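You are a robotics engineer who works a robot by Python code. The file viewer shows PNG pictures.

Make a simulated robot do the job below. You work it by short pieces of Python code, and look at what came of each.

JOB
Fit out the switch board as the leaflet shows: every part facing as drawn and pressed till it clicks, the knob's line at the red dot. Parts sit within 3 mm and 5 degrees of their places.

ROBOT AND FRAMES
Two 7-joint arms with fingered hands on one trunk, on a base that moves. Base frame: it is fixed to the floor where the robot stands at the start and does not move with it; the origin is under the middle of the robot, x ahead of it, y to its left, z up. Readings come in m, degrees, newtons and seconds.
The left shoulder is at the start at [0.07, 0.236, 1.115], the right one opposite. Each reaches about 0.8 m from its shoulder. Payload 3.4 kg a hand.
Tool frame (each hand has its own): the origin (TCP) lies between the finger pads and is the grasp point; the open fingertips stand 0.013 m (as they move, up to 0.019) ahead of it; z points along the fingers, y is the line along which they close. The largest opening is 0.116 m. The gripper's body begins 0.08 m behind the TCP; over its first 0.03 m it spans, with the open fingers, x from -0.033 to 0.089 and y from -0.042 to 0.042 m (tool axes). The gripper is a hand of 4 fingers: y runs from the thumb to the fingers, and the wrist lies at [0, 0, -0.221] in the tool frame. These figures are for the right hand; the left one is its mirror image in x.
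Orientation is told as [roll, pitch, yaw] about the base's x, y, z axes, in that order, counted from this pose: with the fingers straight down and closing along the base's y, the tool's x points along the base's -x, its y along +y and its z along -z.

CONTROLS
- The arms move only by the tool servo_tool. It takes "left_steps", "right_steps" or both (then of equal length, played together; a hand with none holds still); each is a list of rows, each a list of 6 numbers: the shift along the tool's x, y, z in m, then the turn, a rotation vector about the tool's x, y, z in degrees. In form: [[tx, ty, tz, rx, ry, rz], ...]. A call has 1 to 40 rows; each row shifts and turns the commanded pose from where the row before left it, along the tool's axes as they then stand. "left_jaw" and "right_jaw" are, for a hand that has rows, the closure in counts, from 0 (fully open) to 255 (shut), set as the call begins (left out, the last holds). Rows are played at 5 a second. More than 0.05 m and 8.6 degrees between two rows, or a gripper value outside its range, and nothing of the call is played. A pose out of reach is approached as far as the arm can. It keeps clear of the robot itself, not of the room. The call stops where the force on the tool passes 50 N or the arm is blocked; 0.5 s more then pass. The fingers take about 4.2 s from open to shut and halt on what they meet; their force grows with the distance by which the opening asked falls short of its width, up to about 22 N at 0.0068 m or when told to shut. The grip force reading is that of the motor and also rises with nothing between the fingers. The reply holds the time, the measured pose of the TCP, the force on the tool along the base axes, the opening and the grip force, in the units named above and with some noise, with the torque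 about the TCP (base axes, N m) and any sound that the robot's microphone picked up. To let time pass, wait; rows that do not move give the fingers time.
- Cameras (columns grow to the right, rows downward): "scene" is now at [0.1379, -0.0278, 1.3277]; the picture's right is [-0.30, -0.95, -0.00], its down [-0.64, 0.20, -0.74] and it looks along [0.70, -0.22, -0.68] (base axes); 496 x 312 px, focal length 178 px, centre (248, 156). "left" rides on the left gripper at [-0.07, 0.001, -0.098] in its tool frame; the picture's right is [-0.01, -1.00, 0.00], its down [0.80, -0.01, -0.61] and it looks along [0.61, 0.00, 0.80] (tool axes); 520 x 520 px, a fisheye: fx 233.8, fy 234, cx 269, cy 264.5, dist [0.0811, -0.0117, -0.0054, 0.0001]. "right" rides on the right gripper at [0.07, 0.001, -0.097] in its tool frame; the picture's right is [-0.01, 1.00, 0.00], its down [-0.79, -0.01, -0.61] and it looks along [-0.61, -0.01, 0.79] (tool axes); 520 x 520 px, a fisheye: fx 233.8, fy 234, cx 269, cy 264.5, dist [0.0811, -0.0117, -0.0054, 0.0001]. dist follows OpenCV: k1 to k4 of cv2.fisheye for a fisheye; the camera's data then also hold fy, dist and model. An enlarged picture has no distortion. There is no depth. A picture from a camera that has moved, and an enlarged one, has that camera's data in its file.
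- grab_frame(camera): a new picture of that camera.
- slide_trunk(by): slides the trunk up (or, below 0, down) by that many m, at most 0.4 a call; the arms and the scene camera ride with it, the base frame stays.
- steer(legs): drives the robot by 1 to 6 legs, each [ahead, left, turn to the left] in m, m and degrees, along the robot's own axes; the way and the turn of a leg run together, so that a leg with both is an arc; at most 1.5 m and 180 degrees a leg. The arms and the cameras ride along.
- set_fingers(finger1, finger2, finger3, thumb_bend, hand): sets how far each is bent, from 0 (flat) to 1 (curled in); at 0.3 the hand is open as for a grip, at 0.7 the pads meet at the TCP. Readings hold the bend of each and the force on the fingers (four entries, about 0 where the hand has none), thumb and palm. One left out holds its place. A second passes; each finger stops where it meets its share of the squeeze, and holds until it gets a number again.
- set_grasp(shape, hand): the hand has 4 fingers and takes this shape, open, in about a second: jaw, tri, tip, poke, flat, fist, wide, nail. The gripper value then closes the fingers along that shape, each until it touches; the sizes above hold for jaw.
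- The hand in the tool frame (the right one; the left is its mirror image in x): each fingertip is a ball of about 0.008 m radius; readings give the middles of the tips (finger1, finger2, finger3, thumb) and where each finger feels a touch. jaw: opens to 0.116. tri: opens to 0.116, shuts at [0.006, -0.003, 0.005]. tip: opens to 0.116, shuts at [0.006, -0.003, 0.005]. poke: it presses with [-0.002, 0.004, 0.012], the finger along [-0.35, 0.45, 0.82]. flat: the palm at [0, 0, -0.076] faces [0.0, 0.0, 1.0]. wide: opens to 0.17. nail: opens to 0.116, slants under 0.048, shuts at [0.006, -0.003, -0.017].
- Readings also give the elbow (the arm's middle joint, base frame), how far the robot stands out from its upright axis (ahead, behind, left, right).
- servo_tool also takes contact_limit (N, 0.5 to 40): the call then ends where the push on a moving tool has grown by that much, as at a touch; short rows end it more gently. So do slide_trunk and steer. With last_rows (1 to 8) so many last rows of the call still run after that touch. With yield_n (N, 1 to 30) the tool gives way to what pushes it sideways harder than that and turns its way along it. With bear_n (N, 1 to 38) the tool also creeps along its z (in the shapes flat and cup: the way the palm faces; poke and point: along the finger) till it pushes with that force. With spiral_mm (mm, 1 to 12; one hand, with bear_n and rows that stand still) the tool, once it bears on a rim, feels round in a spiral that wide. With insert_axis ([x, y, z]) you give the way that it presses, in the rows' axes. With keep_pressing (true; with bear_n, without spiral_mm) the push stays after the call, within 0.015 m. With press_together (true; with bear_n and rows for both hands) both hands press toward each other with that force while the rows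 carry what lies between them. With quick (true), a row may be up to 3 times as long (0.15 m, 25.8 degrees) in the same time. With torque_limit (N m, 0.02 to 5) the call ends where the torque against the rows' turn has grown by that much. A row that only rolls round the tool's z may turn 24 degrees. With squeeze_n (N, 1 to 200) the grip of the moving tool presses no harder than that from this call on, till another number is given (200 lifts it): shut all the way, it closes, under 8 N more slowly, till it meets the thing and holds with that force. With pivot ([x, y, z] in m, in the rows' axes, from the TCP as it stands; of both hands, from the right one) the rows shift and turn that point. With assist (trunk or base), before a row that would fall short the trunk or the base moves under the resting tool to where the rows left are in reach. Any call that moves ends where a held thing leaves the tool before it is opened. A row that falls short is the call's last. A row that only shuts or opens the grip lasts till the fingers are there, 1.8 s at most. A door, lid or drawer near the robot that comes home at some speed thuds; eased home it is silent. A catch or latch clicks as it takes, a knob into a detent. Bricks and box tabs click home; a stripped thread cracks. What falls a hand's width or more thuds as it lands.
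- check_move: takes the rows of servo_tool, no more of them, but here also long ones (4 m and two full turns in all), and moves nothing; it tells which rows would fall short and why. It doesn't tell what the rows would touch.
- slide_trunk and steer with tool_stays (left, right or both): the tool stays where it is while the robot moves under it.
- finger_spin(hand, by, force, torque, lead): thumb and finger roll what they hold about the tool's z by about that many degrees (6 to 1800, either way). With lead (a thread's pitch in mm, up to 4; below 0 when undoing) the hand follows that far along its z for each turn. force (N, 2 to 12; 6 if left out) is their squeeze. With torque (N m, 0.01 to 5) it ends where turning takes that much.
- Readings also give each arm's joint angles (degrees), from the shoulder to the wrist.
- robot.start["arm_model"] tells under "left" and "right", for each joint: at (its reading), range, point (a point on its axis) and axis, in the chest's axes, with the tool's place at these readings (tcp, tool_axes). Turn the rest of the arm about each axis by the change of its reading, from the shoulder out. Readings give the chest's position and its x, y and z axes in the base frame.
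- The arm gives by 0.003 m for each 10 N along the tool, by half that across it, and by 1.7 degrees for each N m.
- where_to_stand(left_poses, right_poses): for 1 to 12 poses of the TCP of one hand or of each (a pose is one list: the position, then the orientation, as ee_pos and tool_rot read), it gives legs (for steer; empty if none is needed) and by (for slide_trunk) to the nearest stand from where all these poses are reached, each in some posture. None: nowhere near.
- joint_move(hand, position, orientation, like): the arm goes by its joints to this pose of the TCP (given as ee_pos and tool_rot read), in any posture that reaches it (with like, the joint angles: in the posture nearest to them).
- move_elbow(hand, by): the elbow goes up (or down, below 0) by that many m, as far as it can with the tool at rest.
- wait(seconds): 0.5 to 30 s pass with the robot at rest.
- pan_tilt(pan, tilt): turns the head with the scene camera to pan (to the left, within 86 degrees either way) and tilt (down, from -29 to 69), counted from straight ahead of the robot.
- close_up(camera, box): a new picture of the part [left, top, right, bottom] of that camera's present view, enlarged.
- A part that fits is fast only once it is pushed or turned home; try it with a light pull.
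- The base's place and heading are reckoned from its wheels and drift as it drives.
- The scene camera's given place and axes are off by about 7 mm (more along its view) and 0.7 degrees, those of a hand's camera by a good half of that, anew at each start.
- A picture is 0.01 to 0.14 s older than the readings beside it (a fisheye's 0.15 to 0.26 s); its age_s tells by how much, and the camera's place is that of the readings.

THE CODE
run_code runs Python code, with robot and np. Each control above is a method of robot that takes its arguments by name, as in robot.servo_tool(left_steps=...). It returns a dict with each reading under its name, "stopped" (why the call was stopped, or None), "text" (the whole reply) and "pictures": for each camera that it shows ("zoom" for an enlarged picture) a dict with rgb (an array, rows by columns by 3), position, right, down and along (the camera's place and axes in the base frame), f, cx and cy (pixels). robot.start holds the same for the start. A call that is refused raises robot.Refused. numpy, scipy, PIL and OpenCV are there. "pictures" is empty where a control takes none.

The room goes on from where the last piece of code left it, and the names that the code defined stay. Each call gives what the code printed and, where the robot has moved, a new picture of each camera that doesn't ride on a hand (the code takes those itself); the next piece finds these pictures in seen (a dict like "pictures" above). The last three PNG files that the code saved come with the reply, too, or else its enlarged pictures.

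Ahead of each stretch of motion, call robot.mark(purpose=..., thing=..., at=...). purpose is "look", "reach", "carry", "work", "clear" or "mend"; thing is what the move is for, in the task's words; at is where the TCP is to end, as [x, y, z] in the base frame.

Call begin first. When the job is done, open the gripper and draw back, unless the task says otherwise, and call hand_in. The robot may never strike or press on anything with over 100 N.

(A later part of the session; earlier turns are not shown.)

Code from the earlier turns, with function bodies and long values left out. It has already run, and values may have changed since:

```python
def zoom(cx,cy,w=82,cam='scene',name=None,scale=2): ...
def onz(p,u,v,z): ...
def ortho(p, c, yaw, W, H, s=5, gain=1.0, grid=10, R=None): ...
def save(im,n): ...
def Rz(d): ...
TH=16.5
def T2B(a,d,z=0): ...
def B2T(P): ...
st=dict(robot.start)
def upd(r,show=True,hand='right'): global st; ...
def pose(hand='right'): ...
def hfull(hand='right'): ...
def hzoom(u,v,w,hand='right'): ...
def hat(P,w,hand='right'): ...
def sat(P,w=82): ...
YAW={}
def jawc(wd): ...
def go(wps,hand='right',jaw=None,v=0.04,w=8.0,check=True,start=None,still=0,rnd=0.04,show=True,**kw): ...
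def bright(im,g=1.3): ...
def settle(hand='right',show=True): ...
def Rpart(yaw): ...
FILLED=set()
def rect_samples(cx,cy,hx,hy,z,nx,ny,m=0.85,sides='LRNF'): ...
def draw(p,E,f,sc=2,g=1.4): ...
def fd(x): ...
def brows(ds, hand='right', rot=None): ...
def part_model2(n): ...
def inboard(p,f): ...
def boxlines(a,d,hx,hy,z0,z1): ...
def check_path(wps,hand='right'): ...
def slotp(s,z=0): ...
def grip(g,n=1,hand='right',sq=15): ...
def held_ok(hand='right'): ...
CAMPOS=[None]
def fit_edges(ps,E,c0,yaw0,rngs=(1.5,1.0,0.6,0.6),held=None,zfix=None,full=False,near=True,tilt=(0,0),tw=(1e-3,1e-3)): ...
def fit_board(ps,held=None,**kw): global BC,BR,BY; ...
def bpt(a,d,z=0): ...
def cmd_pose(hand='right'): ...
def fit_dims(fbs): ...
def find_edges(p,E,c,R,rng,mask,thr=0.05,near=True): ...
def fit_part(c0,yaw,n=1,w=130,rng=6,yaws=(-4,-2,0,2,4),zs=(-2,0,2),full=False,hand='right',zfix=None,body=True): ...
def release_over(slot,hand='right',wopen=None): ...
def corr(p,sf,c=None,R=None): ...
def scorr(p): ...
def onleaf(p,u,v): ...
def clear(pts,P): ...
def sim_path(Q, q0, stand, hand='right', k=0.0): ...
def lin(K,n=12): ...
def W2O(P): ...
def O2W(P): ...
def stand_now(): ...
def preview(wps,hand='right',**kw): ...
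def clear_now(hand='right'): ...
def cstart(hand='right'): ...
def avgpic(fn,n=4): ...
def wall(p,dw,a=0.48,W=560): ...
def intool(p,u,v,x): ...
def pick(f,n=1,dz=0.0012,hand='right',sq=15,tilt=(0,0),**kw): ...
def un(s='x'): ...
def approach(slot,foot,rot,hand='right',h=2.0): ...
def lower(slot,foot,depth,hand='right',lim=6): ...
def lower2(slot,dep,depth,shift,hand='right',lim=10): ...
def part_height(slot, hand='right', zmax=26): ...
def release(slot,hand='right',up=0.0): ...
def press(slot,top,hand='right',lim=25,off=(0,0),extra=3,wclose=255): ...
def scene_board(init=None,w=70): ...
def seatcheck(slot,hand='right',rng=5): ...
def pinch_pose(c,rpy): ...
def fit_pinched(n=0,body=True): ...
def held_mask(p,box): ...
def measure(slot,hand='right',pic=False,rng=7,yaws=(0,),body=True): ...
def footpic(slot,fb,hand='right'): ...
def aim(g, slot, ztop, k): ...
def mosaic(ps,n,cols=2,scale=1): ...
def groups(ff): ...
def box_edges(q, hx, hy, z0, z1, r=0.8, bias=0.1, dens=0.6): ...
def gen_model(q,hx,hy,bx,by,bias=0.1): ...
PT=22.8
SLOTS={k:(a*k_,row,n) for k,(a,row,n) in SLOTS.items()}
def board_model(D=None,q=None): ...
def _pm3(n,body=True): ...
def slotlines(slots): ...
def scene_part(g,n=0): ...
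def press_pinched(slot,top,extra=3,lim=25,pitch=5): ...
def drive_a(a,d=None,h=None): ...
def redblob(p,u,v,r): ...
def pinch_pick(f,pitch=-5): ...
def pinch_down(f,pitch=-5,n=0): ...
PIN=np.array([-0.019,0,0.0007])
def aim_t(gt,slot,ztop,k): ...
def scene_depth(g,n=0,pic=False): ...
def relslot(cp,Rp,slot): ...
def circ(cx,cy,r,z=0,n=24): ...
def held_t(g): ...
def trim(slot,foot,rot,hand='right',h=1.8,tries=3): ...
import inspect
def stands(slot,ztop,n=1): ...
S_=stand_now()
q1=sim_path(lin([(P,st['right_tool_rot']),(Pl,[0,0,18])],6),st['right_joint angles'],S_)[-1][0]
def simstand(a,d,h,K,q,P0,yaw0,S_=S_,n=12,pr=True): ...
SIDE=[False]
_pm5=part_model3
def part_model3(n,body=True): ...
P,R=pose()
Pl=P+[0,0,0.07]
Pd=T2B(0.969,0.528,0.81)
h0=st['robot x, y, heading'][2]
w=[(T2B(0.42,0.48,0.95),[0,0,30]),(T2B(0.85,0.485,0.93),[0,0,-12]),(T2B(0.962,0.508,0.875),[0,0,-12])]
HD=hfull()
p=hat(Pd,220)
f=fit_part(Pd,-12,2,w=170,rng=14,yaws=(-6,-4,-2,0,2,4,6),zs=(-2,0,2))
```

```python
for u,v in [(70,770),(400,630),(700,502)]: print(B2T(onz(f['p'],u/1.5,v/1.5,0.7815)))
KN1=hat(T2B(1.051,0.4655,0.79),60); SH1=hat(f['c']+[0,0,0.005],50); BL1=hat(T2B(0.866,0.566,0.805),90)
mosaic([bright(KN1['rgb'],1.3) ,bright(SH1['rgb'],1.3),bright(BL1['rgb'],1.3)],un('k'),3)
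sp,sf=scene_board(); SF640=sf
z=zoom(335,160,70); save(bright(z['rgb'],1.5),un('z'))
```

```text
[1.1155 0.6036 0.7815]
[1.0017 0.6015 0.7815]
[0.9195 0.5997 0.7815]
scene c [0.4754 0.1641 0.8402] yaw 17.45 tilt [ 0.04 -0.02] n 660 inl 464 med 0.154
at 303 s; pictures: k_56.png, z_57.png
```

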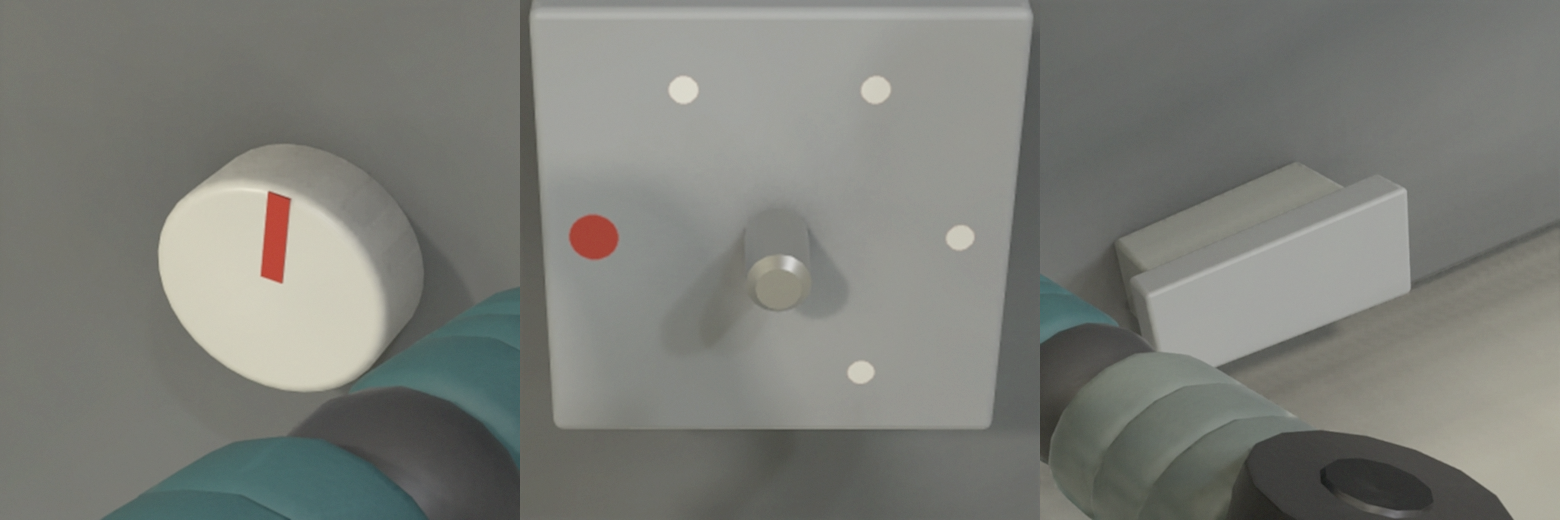

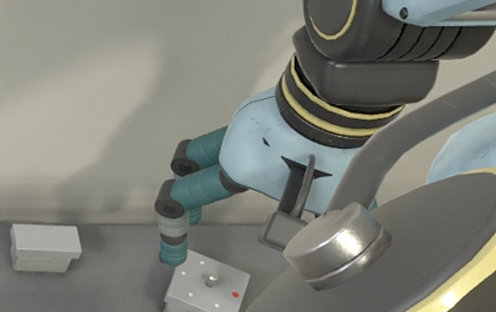

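```python
def pick2(f,n,dz=0.0016,tilt=(0,-3.5),sq=15,**kw):
    rp=[*tilt,f['yaw']]
    r=go([(f['c']+[0,0,0.036],rp),(f['c']+[0,0,dz],rp)],v=0.02,rnd=0.015,start=cstart(),**kw); settle()
    g=fit_part(f['c'],f['yaw'],n,w=150 if n==1 else 170,rng=4,yaws=(-1,0,1),zs=(-3,-2,-1,0,1,2,3)); o=g['intool']
    good=lambda o: abs(o[0])<1.5 and abs(o[1])<2.5 and -1.4<o[2]-dz*1000<1.0
    if r['stopped'] is None and g['inl']>45 and np.abs(o).max()<7 and not good(o):
        upd(robot.servo_tool(right_steps=[[o[0]/1000,o[1]/1000,o[2]/1000-dz,0,0,0]]),False); settle()
        g=fit_part(g['c'],g['yaw'],n,w=150 if n==1 else 170,rng=4,yaws=(-1,0,1),zs=(-3,-2,-1,0,1,2,3)); o=g['intool']
    if g['inl']>45 and good(o): g=grip(g,n,'right',sq); g['ok']=held_ok()
    else: print('NOT GRIPPED'); g['ok']=False
    save(draw(g['p'],g['E'],g,1.5,1.2),un('p')); return g
robot.mark(purpose='reach',thing='dimmer module',at=[float(x) for x in f['c']])
g=pick2(f,2,contact_limit=6); print(g['ok'])
```

```text
t 307.0 stopped None | {"right joints allow a turn about the tool's z of": [240.0, -110.0]}
   ee_pos=[1.0731, -0.481, 0.8111] tool_rot=[0.1, -3.3, -12.0] contact_force=[0.0, 0.1, 0.2] width=0.0583 grasp_force=0.2 finger forces=[0.1, 0.0, 0.0, 0.0, 0.1, 0.0] joint angles=[22.2, 84.3, -90.2, 58.9, 134.4, -30.1, -65.3] elbow=[0.8787, -0.4922, 1.279] base [0.3862, -0.3394, 62.3] chest [0.3883, -0.3405, 1.3273]
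   rows 6 err mm [-0.8  0.5 -1.2]
   settled t 307.5 [1.0729, -0.4812, 0.8111] [0.0, -3.3, -12.0] moved [-0.2 -0.2  0. ] F [-0.3, -0.2, -0.34] w 0.0583 {}
part c [ 1.0739 -0.4818  0.8095] yaw -12.27 tilt [0. 0.] n 89 inl 84 med 0.051
   in tool [-1.05 -0.4   1.7 ]
t 308.7 stopped None | {'left_mean force': [0.07, 0.1, 0.01], 'right_mean force': [-0.08, 0.03, -0.02], 'right_touch': [[0.0183, 0.0232, 0.005], [-0.0179, 0.0236, 0.0052], [-0.0186, -0.0223, 0.0046], [0.0171, -0.022, 0.004]], "right joints allow a turn about the tool's z of": [240.0, -110.0]}
   ee_pos=[1.0729, -0.4812, 0.8109] tool_rot=[0.0, -3.3, -12.0] contact_force=[-0.2, 0.6, -0.6] width=0.0403 grasp_force=15.7 finger forces=[11.5, 11.4, 10.8, 0.1, 11.9, 0.0] joint angles=[22.2, 84.3, -90.2, 59.0, 134.4, -30.0, -65.3] elbow=[0.8756, -0.4938, 1.2759] base [0.3862, -0.3394, 62.3] chest [0.3885, -0.3405, 1.3272]
part c [ 1.0741 -0.481   0.8095] yaw -12.40 tilt [0. 0.] n 71 inl 71 med 0.046
   in tool [-1.02  0.41  1.49]
True
at 309 s; pictures: scene, p_58.png
```

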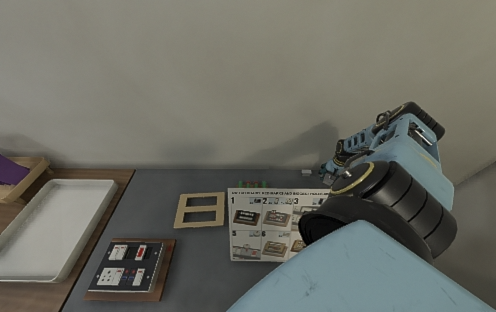

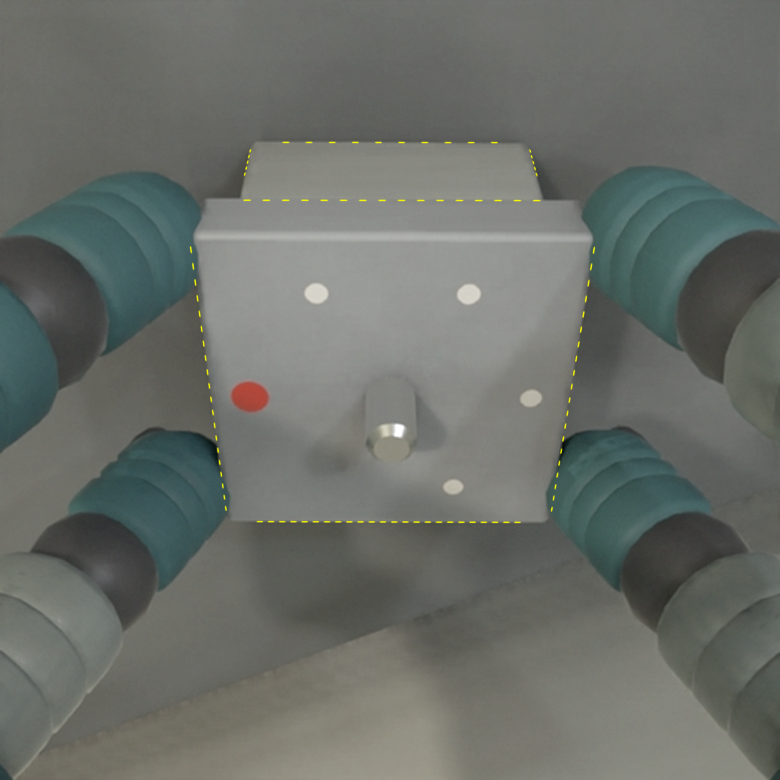

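```python
gt=held_t(g); SH2=hat(g['c']+[0,0,0.005],70); DIMG=g
robot.mark(purpose='carry',thing='dimmer module',at=[float(x) for x in slotp('dim',18)])
P,R=pose()
w=[(P+T2B(0,-0.008,0.07)-T2B(0,0,0),[0,-3.3,-12]),(T2B(0.85,0.485,0.93),[0,-3.3,10])]
go(w,start=cstart(),rnd=0.05)
if held_ok():
    h0=st['robot x, y, heading'][2]; drive_a(0.533,-0.087); YAW['right']+=st['robot x, y, heading'][2]-h0; settle()
    sp,sf=scene_board(); BC=np.array([0.478,0.1675,0.8395])+np.r_[(sf['c'][:2]-[0.4775,0.1648]),0]; BY=sf['yaw']+0.1; BR=Rpart(BY)
    T,e=aim_t(gt,'dim',48,90); print(T,e)
    w=[(T2B(0.42,0.48,0.95),[0,-3.3,60]),(T+[0,0,0.04],e),(T,e)]
    preview(w,rnd=0.1); print(check_path(w))
```

```text
t 310.8 stopped None | {'right_touch': [[0.0187, 0.0223, 0.0045], [-0.0178, 0.0228, 0.0045], [-0.0194, -0.0219, 0.0038], [0.0187, -0.0224, 0.0043]], "right joints allow a turn about the tool's z of": [210.0, -130.0]}
   ee_pos=[0.9976, -0.3801, 0.9295] tool_rot=[0.0, -3.6, 10.0] contact_force=[0.4, 0.2, -1.3] width=0.0399 grasp_force=14.8 finger forces=[13.7, 13.5, 12.9, 0.1, 14.3, 0.0] joint angles=[21.2, 109.2, -73.6, 105.2, 95.0, -34.7, -39.3] elbow=[0.8595, -0.5255, 1.3883] base [0.3862, -0.3394, 62.3] chest [0.3881, -0.3404, 1.3273]
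   rows 8 err mm [-0.8  0.1 -0.5]
t 312.8 stopped None | {'right_touch': [[0.0192, 0.0239, 0.0036], [-0.0179, 0.0224, 0.005], [-0.0188, -0.0229, 0.004], [0.0188, -0.0216, 0.0043]]}
   ee_pos=[0.9711, -0.2783, 0.9292] tool_rot=[0.3, -3.4, 10.2] contact_force=[-1.1, -0.3, -1.0] width=0.0399 grasp_force=15.4 finger forces=[13.7, 13.5, 12.9, 0.0, 14.4, 0.0] joint angles=[21.2, 109.1, -73.6, 105.2, 95.1, -34.8, -39.3] elbow=[0.8318, -0.4212, 1.3901] base [0.3619, -0.2405, 62.4] chest [0.3609, -0.2404, 1.3273]
   base [ 0.5352 -0.0856  0.    ]
   settled t 313.3 [0.9699, -0.2769, 0.9283] [0.1, -3.6, 10.2] moved [-1.2  1.4 -0.9] F [0.15, -0.5, -0.61] w 0.0399 {}
scene c [0.4749 0.1637 0.8413] yaw 17.48 tilt [-0.11 -0.1 ] n 673 inl 473 med 0.163
[0.5095 0.176  0.8889] [  0.      -3.3    107.9829]
   preview q [ 50.   1. -77.  69.  47. -82. -70.] elbow [0.4788 0.2629 1.1547] min clear [0.051 0.041 0.051 0.084] err 0.0 rows 21
(3, 'every row is in reach\nright fingertips at the last pose, as now bent (base frame): [[0.488, 0.149, 0.885], [0.478, 0.185, 0.887], [0.53, 0.202, 0.888], [0.542, 0.166, 0.886]]')
at 313 s; pictures: scene, 1226_zoom.png, 1228_zoom.png, 1230_zoom.png
```

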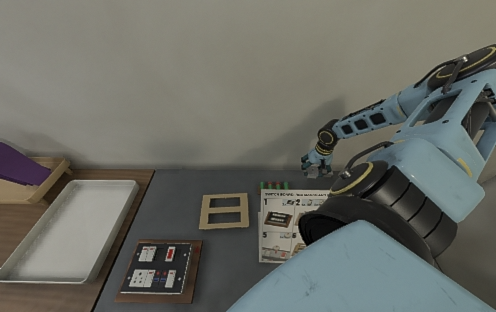

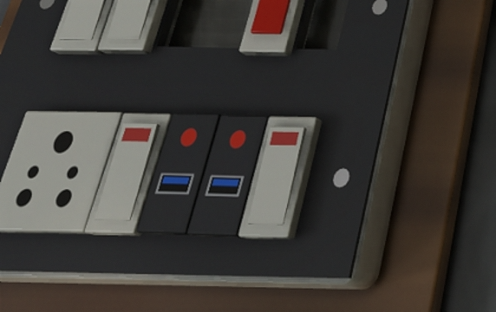

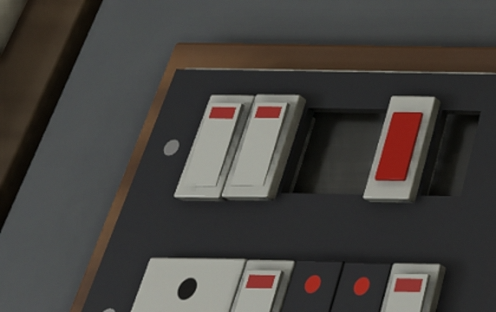

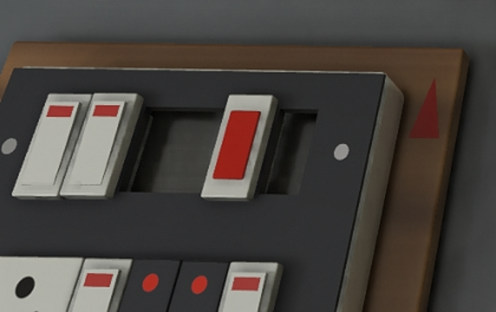

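```python
COV4=[scorr(sat(np.array([0.75,0.04,0.80]),62))]
go(w,start=cstart(),rnd=0.1); settle(); clear_now(); print(held_ok())
foot,rot,fb,g=measure('dim',pic=True,yaws=(-0.5,0,0.5))
```

```text
t 318.9 stopped None | {'right_touch': [[0.0186, 0.0234, 0.0043], [-0.0178, 0.0224, 0.0042], [-0.0189, -0.0228, 0.0052], [0.0173, -0.0222, 0.0046]], "right joints allow a turn about the tool's z of": [180.0, -110.0]}
   ee_pos=[0.5077, 0.1777, 0.8908] tool_rot=[0.0, -3.5, 107.8] contact_force=[0.5, 0.6, -0.2] width=0.039 grasp_force=14.7 finger forces=[13.4, 13.4, 13.1, 0.0, 13.9, 0.0] joint angles=[49.6, 1.5, -77.4, 69.9, 47.3, -81.8, -69.6] elbow=[0.6814, -0.0882, 1.1533] base [0.3619, -0.2405, 62.4] chest [0.3595, -0.2362, 1.3271]
   rows 21 err mm [-1.8  1.7  1.9]
   settled t 319.4 [0.5076, 0.1773, 0.8903] [0.0, -3.5, 107.8] moved [-0.1 -0.4 -0.5] F [-0.35, -0.21, -0.02] w 0.039 {}
   elbow [0.4776 0.2629 1.1545] clear [0.068 0.058 0.068 0.298] tcp [0.176  0.1727 0.8903]
True
board c [0.4745 0.1668 0.8407] yaw 18.07 tilt [-0.66 -0.12] n 106 inl 91 med 0.065
part c [0.5072 0.1784 0.8892] yaw 106.72 tilt [0.19 0.16] n 70 inl 59 med 0.041
   in tool [-1.07  0.1   1.17]
   part top [-0.77 -0.89 48.87] foot [-0.93 -0.63 19.87] rot [ 0.5   0.32 -1.35]
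at 319 s; pictures: scene, m_59.png
```

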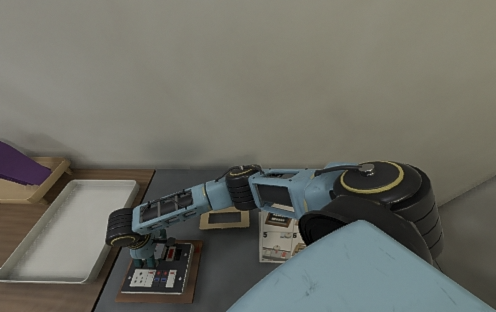

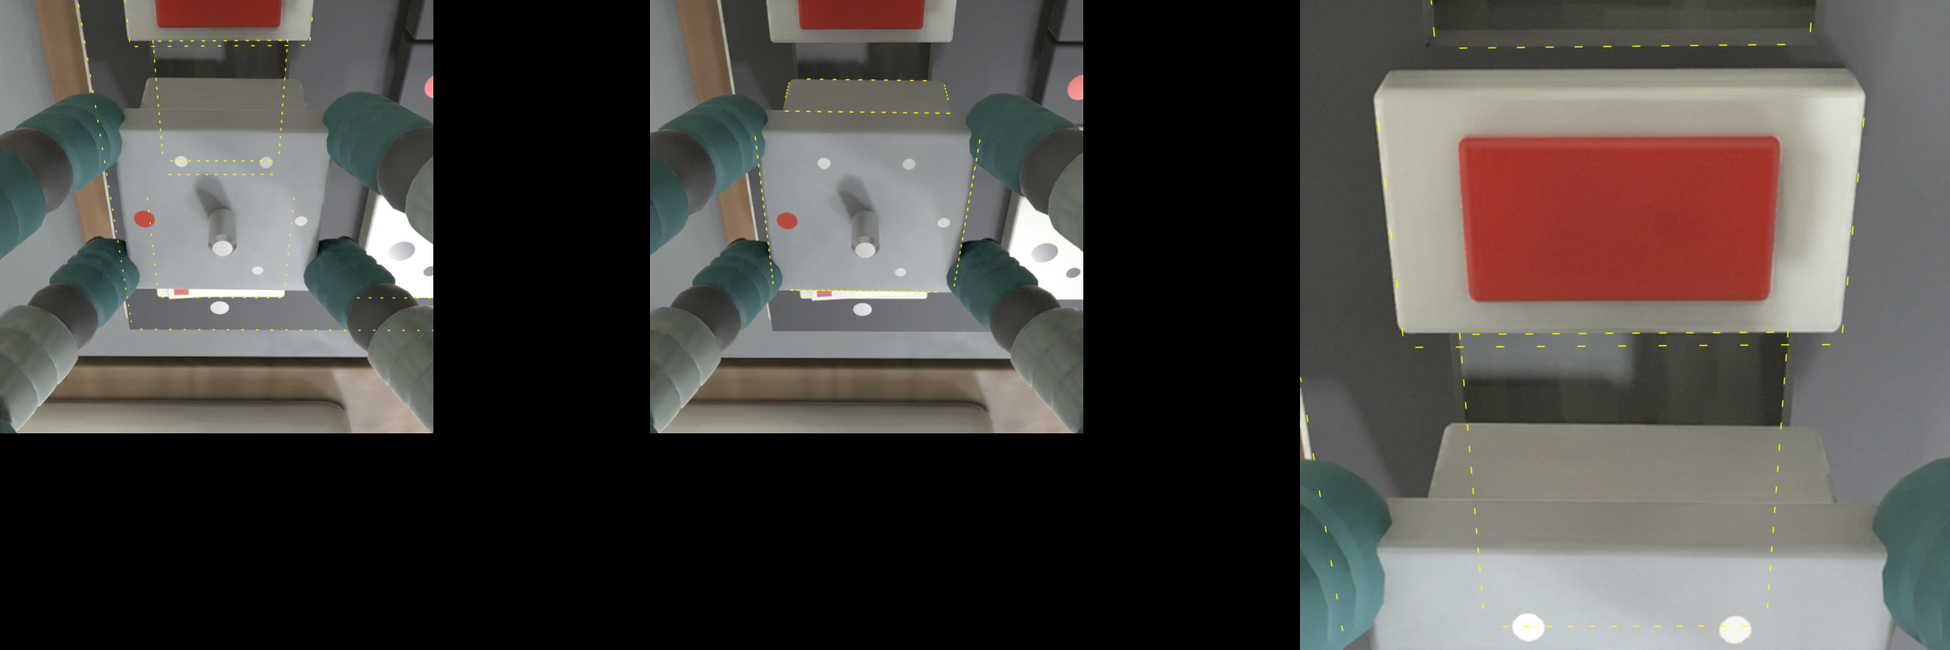

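```python
_bm=board_model
def board_model(D=None,q=None):
    if q is None: q=Rpart(BY).T@(CAMPOS[0]-BC)*1000
    E=_bm(D,q); keep=np.ones(len(E),bool); X=[]
    for k in FILLED:
        a,row,n=SLOTS[k]; hx=(PT*n-0.6)/2; o=np.array([a,row*35.,0])
        if k not in('n4','n5'):
            for e in box_edges(q-o,hx,22.5,0,9,dens=0.25):
                if e[2]<2 and e[8]==0 and (abs(e[4])>0.1 or not any(SLOTS[j][1]==row and abs(SLOTS[j][0]-a-np.sign(e[3])*(n+SLOTS[j][2])*PT/2)<1 for j in FILLED)):
                    e=e.copy(); e[:3]+=o; nn=np.array([np.sign(e[3])*(abs(e[3])>0.1),np.sign(e[4])*(abs(e[4])>0.1),0]); v=(q-e[:3]); e[:3]+=v*(0-e[2])/v[2]; e[2]=0; e[3:6]=nn; X.append(e)
        for z in (3,6,9,11):
            t=E[:,:2]+(q[:2]-E[:,:2])*((z-E[:,2])/(q[2]-E[:,2]))[:,None]
            keep&=~((E[:,2]<1)&(np.abs(t[:,0]-a)<hx+1)&(np.abs(t[:,1]-row*35)<23.5))
    return np.vstack([E[keep]]+X)
def look_board(held,hand='right',**kw):
    V={'mid':hzoom(270,255,170,hand),'right':hzoom(165,245,150,hand),'left':hzoom(370,245,150,hand)}
    if abs((st[hand+'_tool_rot'][2]-BY+180)%360-180)>45: V['top']=hzoom(270,135,120,hand); V['topl']=hzoom(380,135,120,hand)
    return V,fit_board(list(V.values()),held=held,**kw)
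foot,rot,fb,g=measure('dim',pic=True,yaws=(-0.5,0,0.5))
mosaic([draw(p,fb['E'],fb,1.2) for p in fb['ps'][1:]],un('m'),2)
foot,rot,fb,g=measure('dim')
```

```text
board c [0.4749 0.1655 0.8413] yaw 17.66 tilt [-0.3   0.19] n 266 inl 217 med 0.074
part c [0.5072 0.1783 0.8892] yaw 106.73 tilt [0.18 0.19] n 70 inl 59 med 0.040
   in tool [-1.06  0.1   1.15]
   part top [-2.61 -0.59 48.05] foot [-2.61 -0.53 19.05] rot [ 0.12 -0.01 -0.93]
board c [0.4749 0.1655 0.8413] yaw 17.66 tilt [-0.29  0.19] n 265 inl 214 med 0.071
part c [0.5072 0.1784 0.8892] yaw 106.71 tilt [0.19 0.17] n 70 inl 58 med 0.041
   in tool [-1.07  0.1   1.16]
   part top [-2.61 -0.57 48.03] foot [-2.61 -0.51 19.03] rot [ 0.12  0.01 -0.94]
at 319 s; pictures: m_60.png, m_61.png
```

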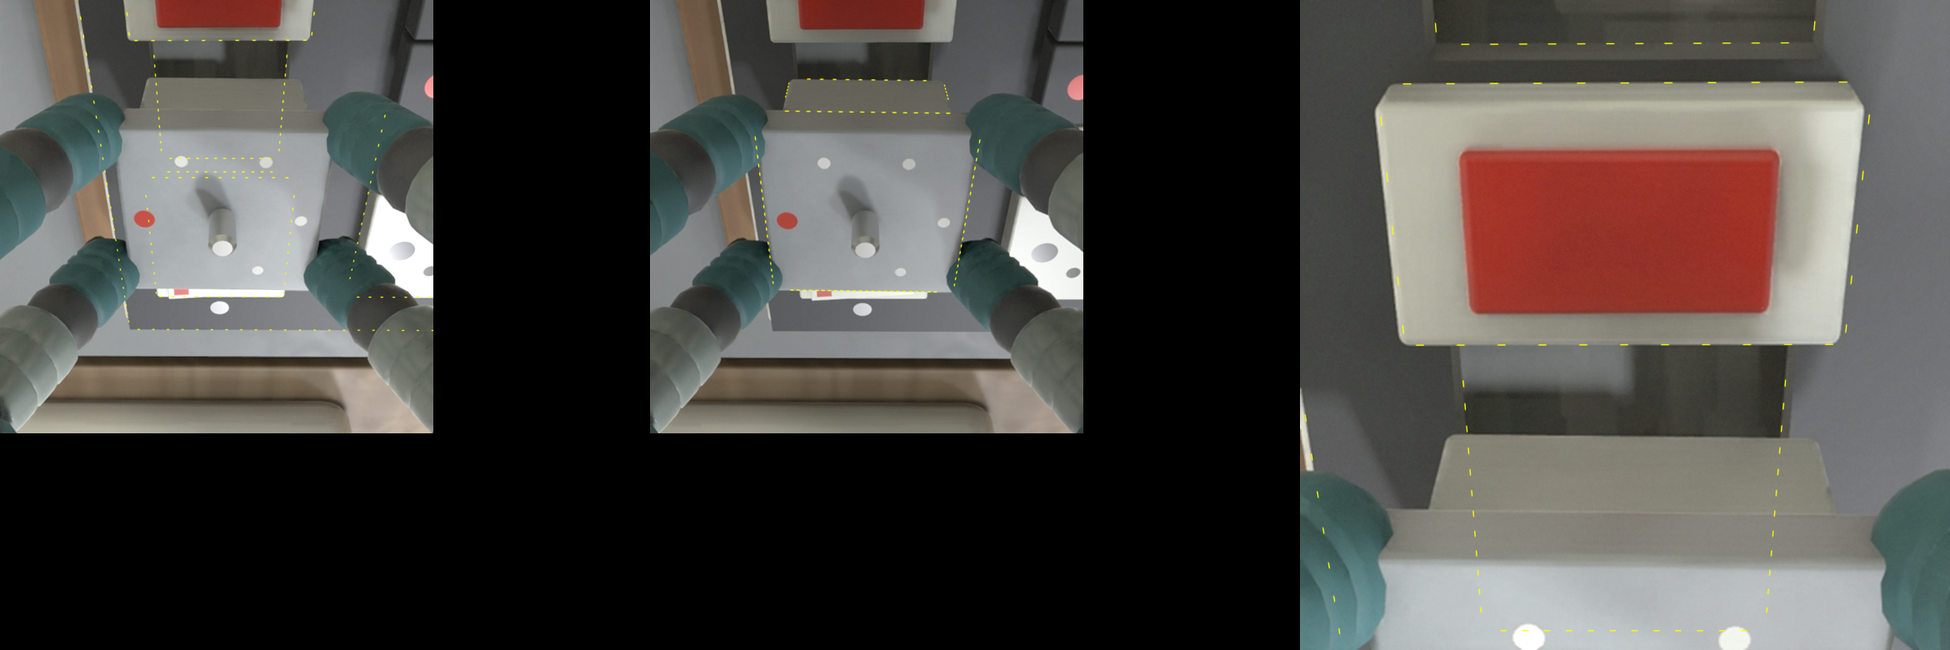

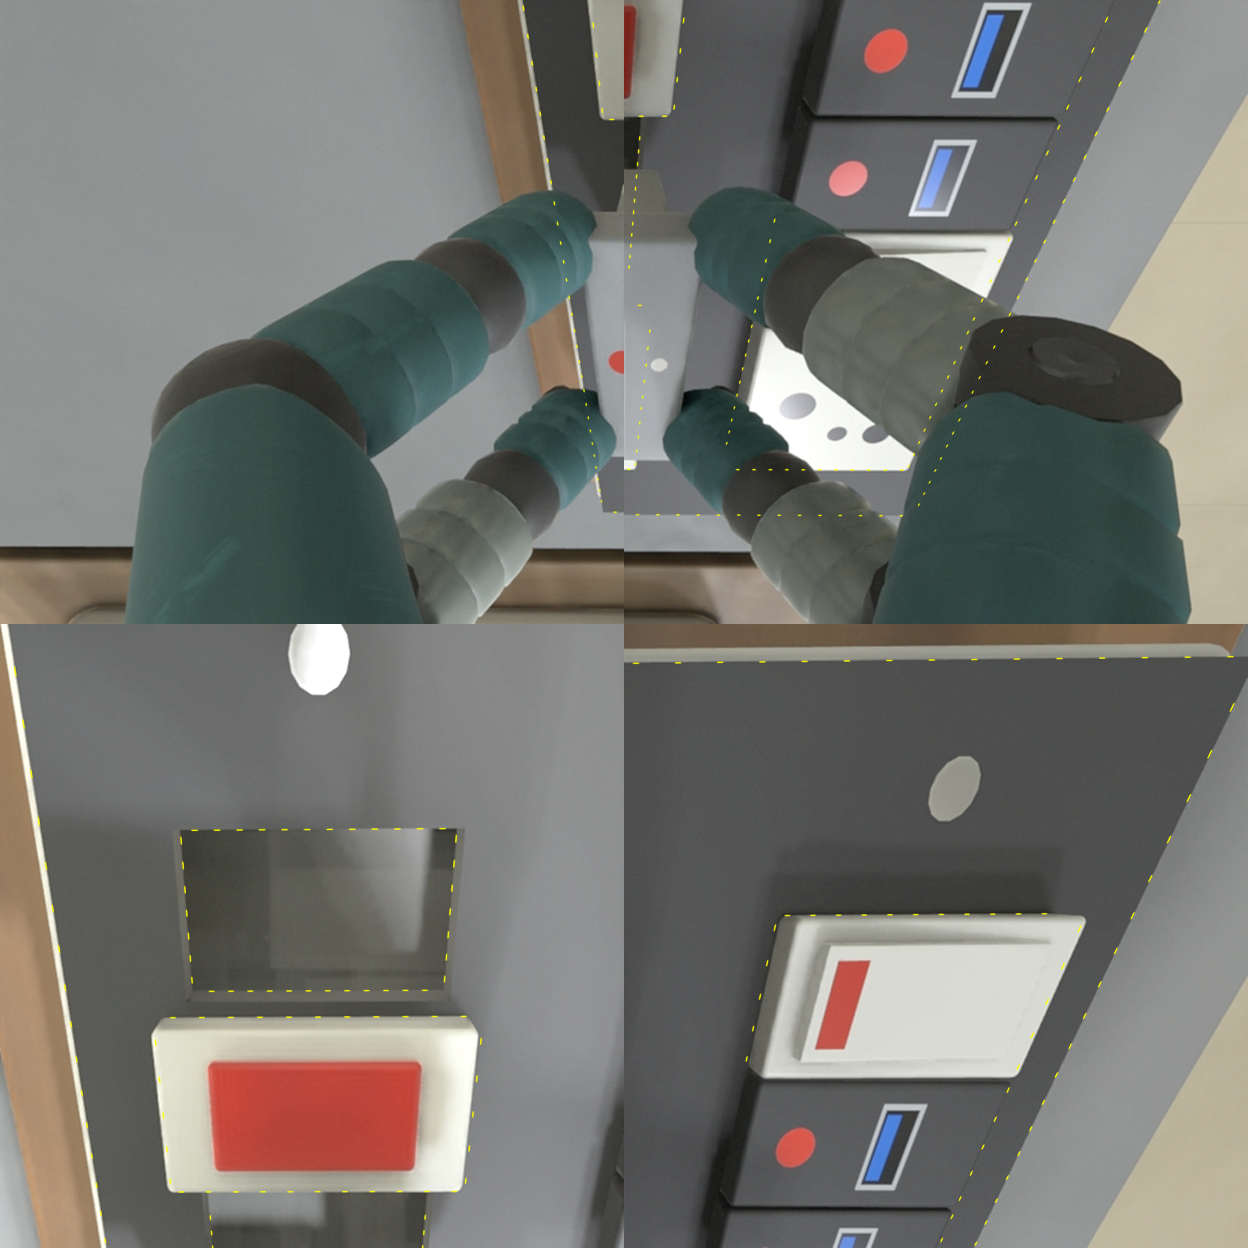

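```python
foot,rot,fb,g=approach('dim',foot,rot,h=2.5)
ok=abs(foot[0])<0.9 and abs(foot[1])<0.9 and abs(rot[2])<0.6 and foot[2]<4.5
if not ok: foot,rot,ok=trim('dim',foot,rot,tries=2)
print(ok)
if ok:
    dep=lower('dim',foot,12,lim=8); print(BR.T@st['right_mean force'])
```

```text
settled t 321.1 [0.5102, 0.1733, 0.8731] [-0.1, -3.4, 108.8] moved [-0.3  0.4  0.3] F [0.41, 0.13, -0.12] w 0.039 {}
board c [0.4748 0.1653 0.8403] yaw 17.69 tilt [-0.18  0.24] n 266 inl 210 med 0.047
part c [0.51   0.1739 0.8723] yaw 107.84 tilt [0.34 0.29] n 61 inl 56 med 0.090
   in tool [-0.63  0.03  0.79]
   part top [ 2.36  0.96 32.21] foot [2.31 0.91 3.21] rot [-0.11  0.1   0.14]
   settled t 322.2 [0.5087, 0.1744, 0.8718] [-0.1, -3.4, 108.8] moved [0.2 0.2 0. ] F [0.08, 0.38, -0.6] w 0.039 {}
board c [0.4748 0.1653 0.8395] yaw 17.68 tilt [-0.18  0.21] n 259 inl 205 med 0.049
part c [0.5081 0.1768 0.8694] yaw 107.69 tilt [0.02 0.  ] n 63 inl 60 med 0.037
   in tool [-2.33 -0.22  2.58]
   part top [-1.01  0.11 29.97] foot [-0.91  0.2   0.97] rot [ 0.18 -0.19  0.01]
   settled t 323.0 [0.5087, 0.1743, 0.8717] [-0.1, -3.4, 108.8] moved [ 0.  -0.1 -0.1] F [0.39, -0.23, -0.3] w 0.039 {}
board c [0.4747 0.1652 0.8395] yaw 17.69 tilt [-0.18  0.22] n 256 inl 200 med 0.045
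part c [0.5083 0.1754 0.8705] yaw 107.86 tilt [0.25 0.17] n 74 inl 56 med 0.044
   in tool [-1.09  0.07  1.26]
   part top [ 0.38 -0.05 31.13] foot [ 0.36 -0.05  2.13] rot [0.   0.03 0.17]
True
t 325.0 stopped None | {'right_touch': [[0.0186, 0.0236, 0.0042], [-0.0183, 0.0222, 0.0036], [-0.019, -0.0233, 0.0046], [0.0177, -0.0222, 0.0054]], "right joints allow a turn about the tool's z of": [180.0, -110.0]}
   ee_pos=[0.5092, 0.1748, 0.8589] tool_rot=[-0.1, -3.4, 108.8] contact_force=[-0.6, 1.6, -0.2] width=0.039 grasp_force=15.2 finger forces=[13.5, 13.7, 13.4, 0.0, 13.8, 0.0] joint angles=[47.5, 0.5, -78.8, 65.3, 46.1, -77.5, -72.1] elbow=[0.6755, -0.0929, 1.1509] base [0.3619, -0.2405, 62.4] chest [0.3593, -0.2359, 1.3271]
   settled t 325.5 [0.5092, 0.1748, 0.8587] [-0.1, -3.4, 108.7] moved [ 0.   0.  -0.2] F [-0.5, 1.85, 0.8] w 0.039 {}
board c [0.4753 0.166  0.8402] yaw 17.66 tilt [-0.14  0.16] n 259 inl 202 med 0.055
   depth 11.59
[-1.9167  0.0827  0.7949]
at 325 s; pictures: scene, l_62.png
```

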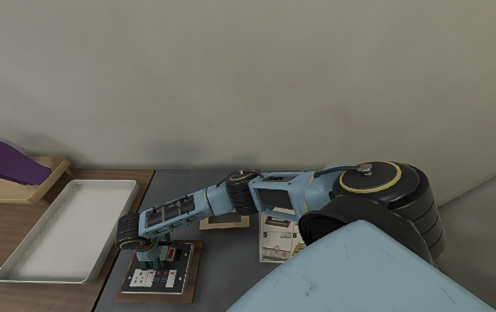

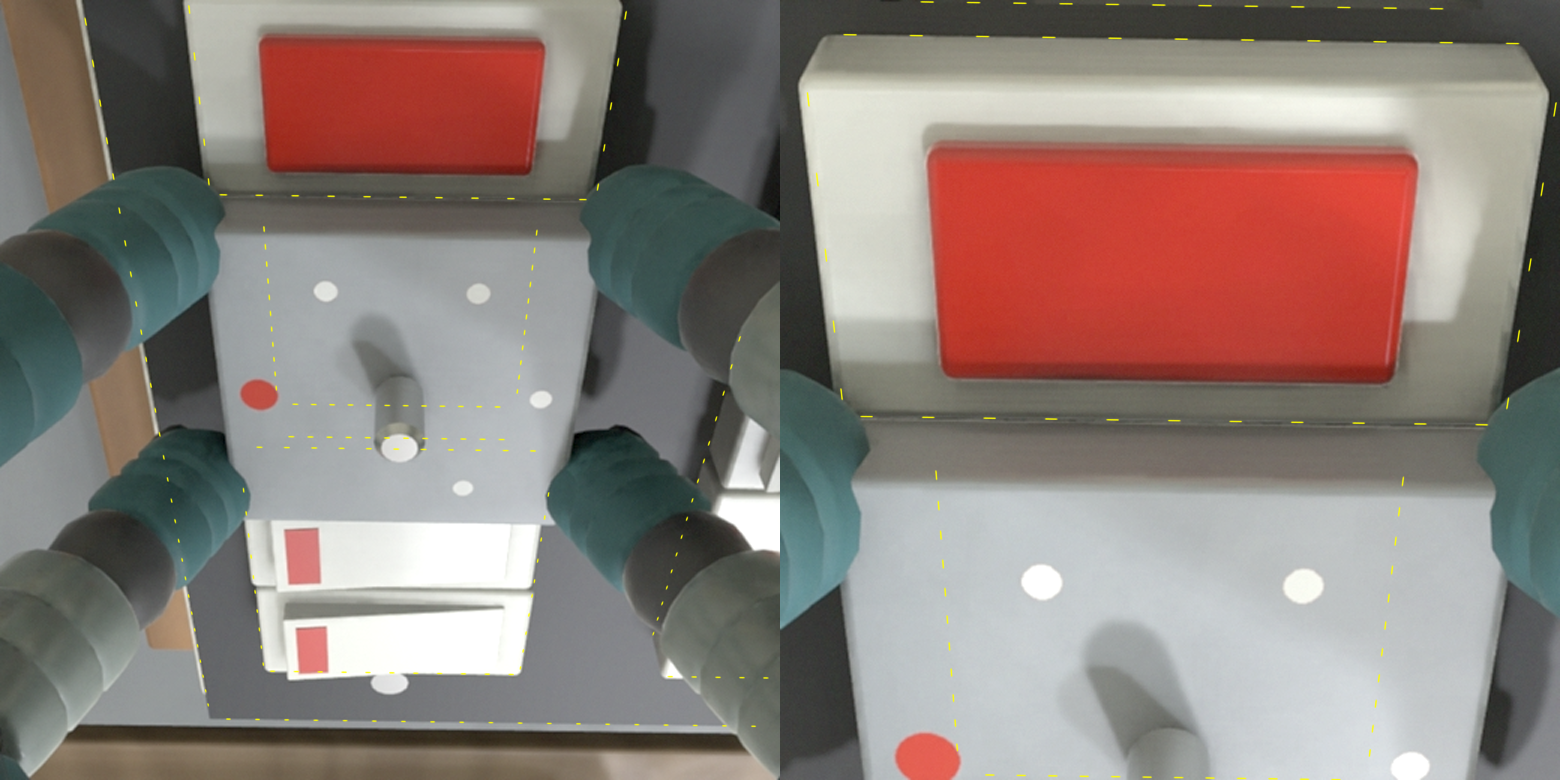

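```python
robot.mark(purpose='work',thing='dimmer module: press till it clicks',at=[float(x) for x in slotp('dim',22)])
upd(robot.servo_tool(right_steps=[[0]*6],right_jaw=jawc(0.052)))
look_board((24,24,-3,22)); SIDE[0]=True
g=fit_part(slotp('dim',16),BY+90,2,w=180,rng=1.5,yaws=(0,),zs=(-6,-4,-2,-1,0,1,2),full=True,body=False); foot,rot=relslot(g['c'],g['R'],'dim'); top=foot[2]+29
save(draw(g['p'],g['E'],g,1.2,1.2),un('p'))
if 9<top<20 and np.abs(rot).max()<4:
    P,R=pose(); rp=[0,0,BY+90]
    go([(P+[0,0,0.008],st['right_tool_rot']),(slotp('dim',top+13+3),rp)],v=0.012,w=4,rnd=0.004,show=False)
    upd(robot.servo_tool(right_steps=[[0]*6],right_jaw=255),False)
    look_board((24,24,-3,22)); P,R=pose(); q=BR.T@(P+R@[0,0,0.013]-slotp('dim'))*1000; print('tips at',q,st['right_tool_rot'])
    L=q[2]-9+10; n=int(np.ceil(L/2.2))
    r=upd(robot.servo_tool(right_steps=brows([(-q[0],-q[1],-L/n)]+[(0,0,-L/n)]*(n-1)),contact_limit=26)); settle()
    FILLED.add('dim'); seatcheck('dim')
```

```text
t 326.5 stopped None | {'left_mean force': [-0.07, 0.04, -0.04], 'right_mean force': [-0.23, 1.21, -0.03], "right joints allow a turn about the tool's z of": [180.0, -110.0]}
   ee_pos=[0.5083, 0.1734, 0.8581] tool_rot=[0.1, -3.2, 108.8] contact_force=[0.2, -0.1, -0.4] width=0.0521 grasp_force=0.0 finger forces=[0.2, 0.0, 0.1, 0.0, 0.1, 0.0] joint angles=[47.5, 0.5, -78.8, 65.1, 46.1, -77.5, -72.2] elbow=[0.6743, -0.0908, 1.1451] base [0.3619, -0.2406, 62.3] chest [0.3595, -0.2363, 1.3271]
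board c [0.4739 0.1654 0.8405] yaw 17.73 tilt [-0.36  0.01] n 271 inl 208 med 0.056
part c [0.5064 0.1786 0.851 ] yaw 107.40 tilt [-0.13 -0.16] n 80 inl 77 med 0.041
   in tool [-5.15  0.12  7.43]
   part top [-2.66 -0.09 10.69] foot [ -2.58   0.17 -18.31] rot [ 0.52 -0.14 -0.33]
board c [0.4759 0.1658 0.8395] yaw 17.60 tilt [-0.3  0.2] n 232 inl 178 med 0.046
tips at [-1.3555  0.1389 13.8648] [0.1, -0.2, 107.7]
t 332.1 stopped None | {"right joints allow a turn about the tool's z of": [180.0, -100.0], 'heard': 'snap'}
   ee_pos=[0.5086, 0.1762, 0.8611] tool_rot=[0.0, -0.5, 107.5] contact_force=[1.0, 0.5, 23.7] width=0.0001 grasp_force=14.8 finger forces=[0.0, 0.0, 0.0, 0.1, 0.0, 0.1] joint angles=[48.7, -3.1, -78.1, 59.5, 47.5, -79.7, -73.1] elbow=[0.6606, -0.0815, 1.1547] base [0.3619, -0.2405, 62.3] chest [0.3577, -0.2388, 1.3279]
   settled t 332.6 [0.5086, 0.1762, 0.8611] [-0.1, -0.5, 107.5] moved [0. 0. 0.] F [1.7, 0.01, 24.49] w 0.0001 {}
board c [0.4754 0.1659 0.8394] yaw 17.68 tilt [-0.28  0.24] n 265 inl 196 med 0.070
scene c [0.4749 0.1635 0.8417] yaw 17.31 tilt [ 0.5  -0.17] n 521 inl 293 med 0.218
at 333 s; pictures: scene, p_63.png, s_64.png
```

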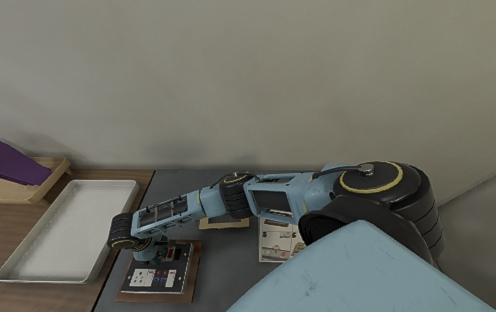

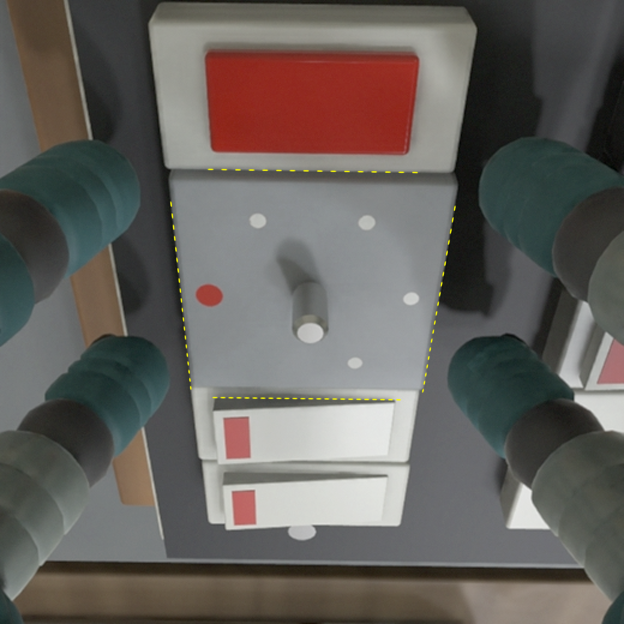

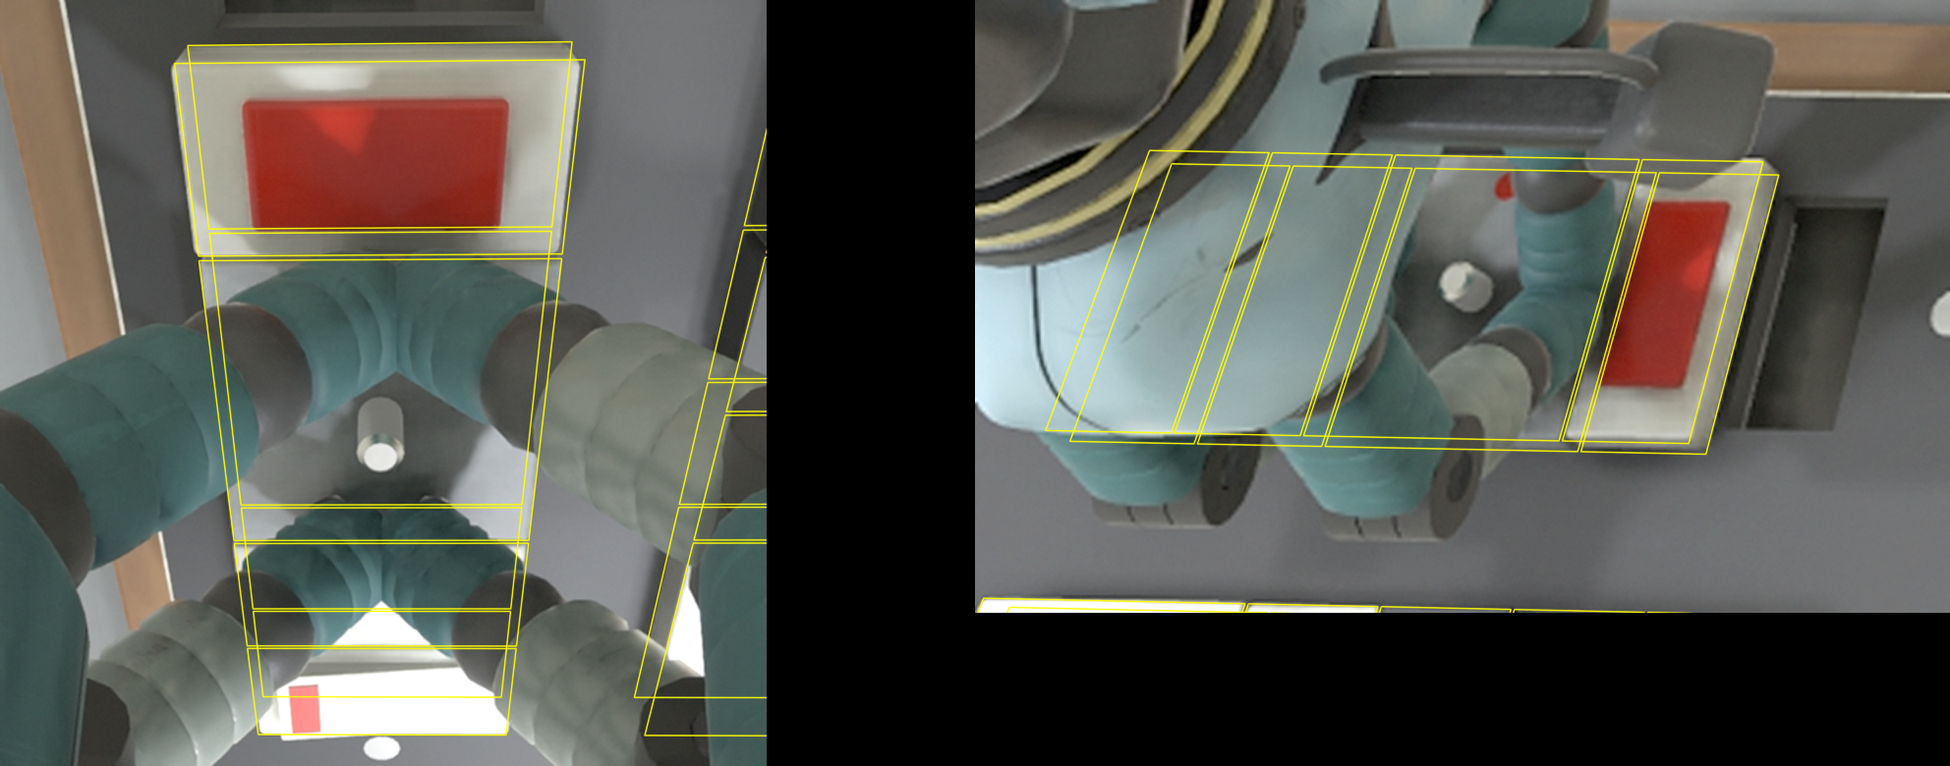

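```python
SH3=(hat(slotp('dim',14),70),BC.copy(),BR.copy())
P,R=pose(); Pl=P+[0,0,0.045]
robot.mark(purpose='clear',thing='dimmer module',at=[float(x) for x in Pl])
go([(Pl,[0,0,105])],start=cstart(),v=0.025); settle()
seatcheck('dim'); SH4=(hat(slotp('dim',12),80),BC.copy(),BR.copy())
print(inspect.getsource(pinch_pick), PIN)
Pb=T2B(0.866,0.566,0.8095)
save(ortho(BL1,Pb,TH,90,90,s=7,grid=5,gain=1.2),un('bl'))
```

```text
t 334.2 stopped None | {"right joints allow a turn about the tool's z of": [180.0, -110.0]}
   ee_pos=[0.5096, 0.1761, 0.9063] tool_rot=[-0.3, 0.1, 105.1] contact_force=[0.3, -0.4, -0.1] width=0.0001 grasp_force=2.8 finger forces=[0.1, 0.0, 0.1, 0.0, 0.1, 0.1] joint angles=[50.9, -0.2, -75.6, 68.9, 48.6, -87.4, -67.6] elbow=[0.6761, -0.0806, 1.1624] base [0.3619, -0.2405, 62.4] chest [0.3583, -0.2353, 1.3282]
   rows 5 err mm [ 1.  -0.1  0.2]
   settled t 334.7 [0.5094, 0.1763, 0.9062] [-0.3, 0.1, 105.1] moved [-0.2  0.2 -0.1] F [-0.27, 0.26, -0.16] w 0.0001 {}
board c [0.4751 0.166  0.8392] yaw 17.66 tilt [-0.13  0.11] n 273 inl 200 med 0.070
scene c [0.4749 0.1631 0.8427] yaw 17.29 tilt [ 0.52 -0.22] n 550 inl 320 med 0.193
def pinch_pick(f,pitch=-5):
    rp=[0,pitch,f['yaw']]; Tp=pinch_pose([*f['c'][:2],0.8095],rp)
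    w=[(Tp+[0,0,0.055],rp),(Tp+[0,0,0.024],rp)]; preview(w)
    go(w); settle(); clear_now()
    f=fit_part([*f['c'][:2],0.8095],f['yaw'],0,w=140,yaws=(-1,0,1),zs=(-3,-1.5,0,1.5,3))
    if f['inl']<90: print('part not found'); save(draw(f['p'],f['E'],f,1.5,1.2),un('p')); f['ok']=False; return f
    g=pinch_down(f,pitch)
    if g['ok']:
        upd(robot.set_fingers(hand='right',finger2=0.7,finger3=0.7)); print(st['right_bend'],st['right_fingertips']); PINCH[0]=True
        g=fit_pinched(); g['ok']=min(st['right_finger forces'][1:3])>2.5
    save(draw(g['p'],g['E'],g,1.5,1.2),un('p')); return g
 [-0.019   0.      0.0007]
at 335 s; pictures: scene, s_65.png, bl_66.png
```

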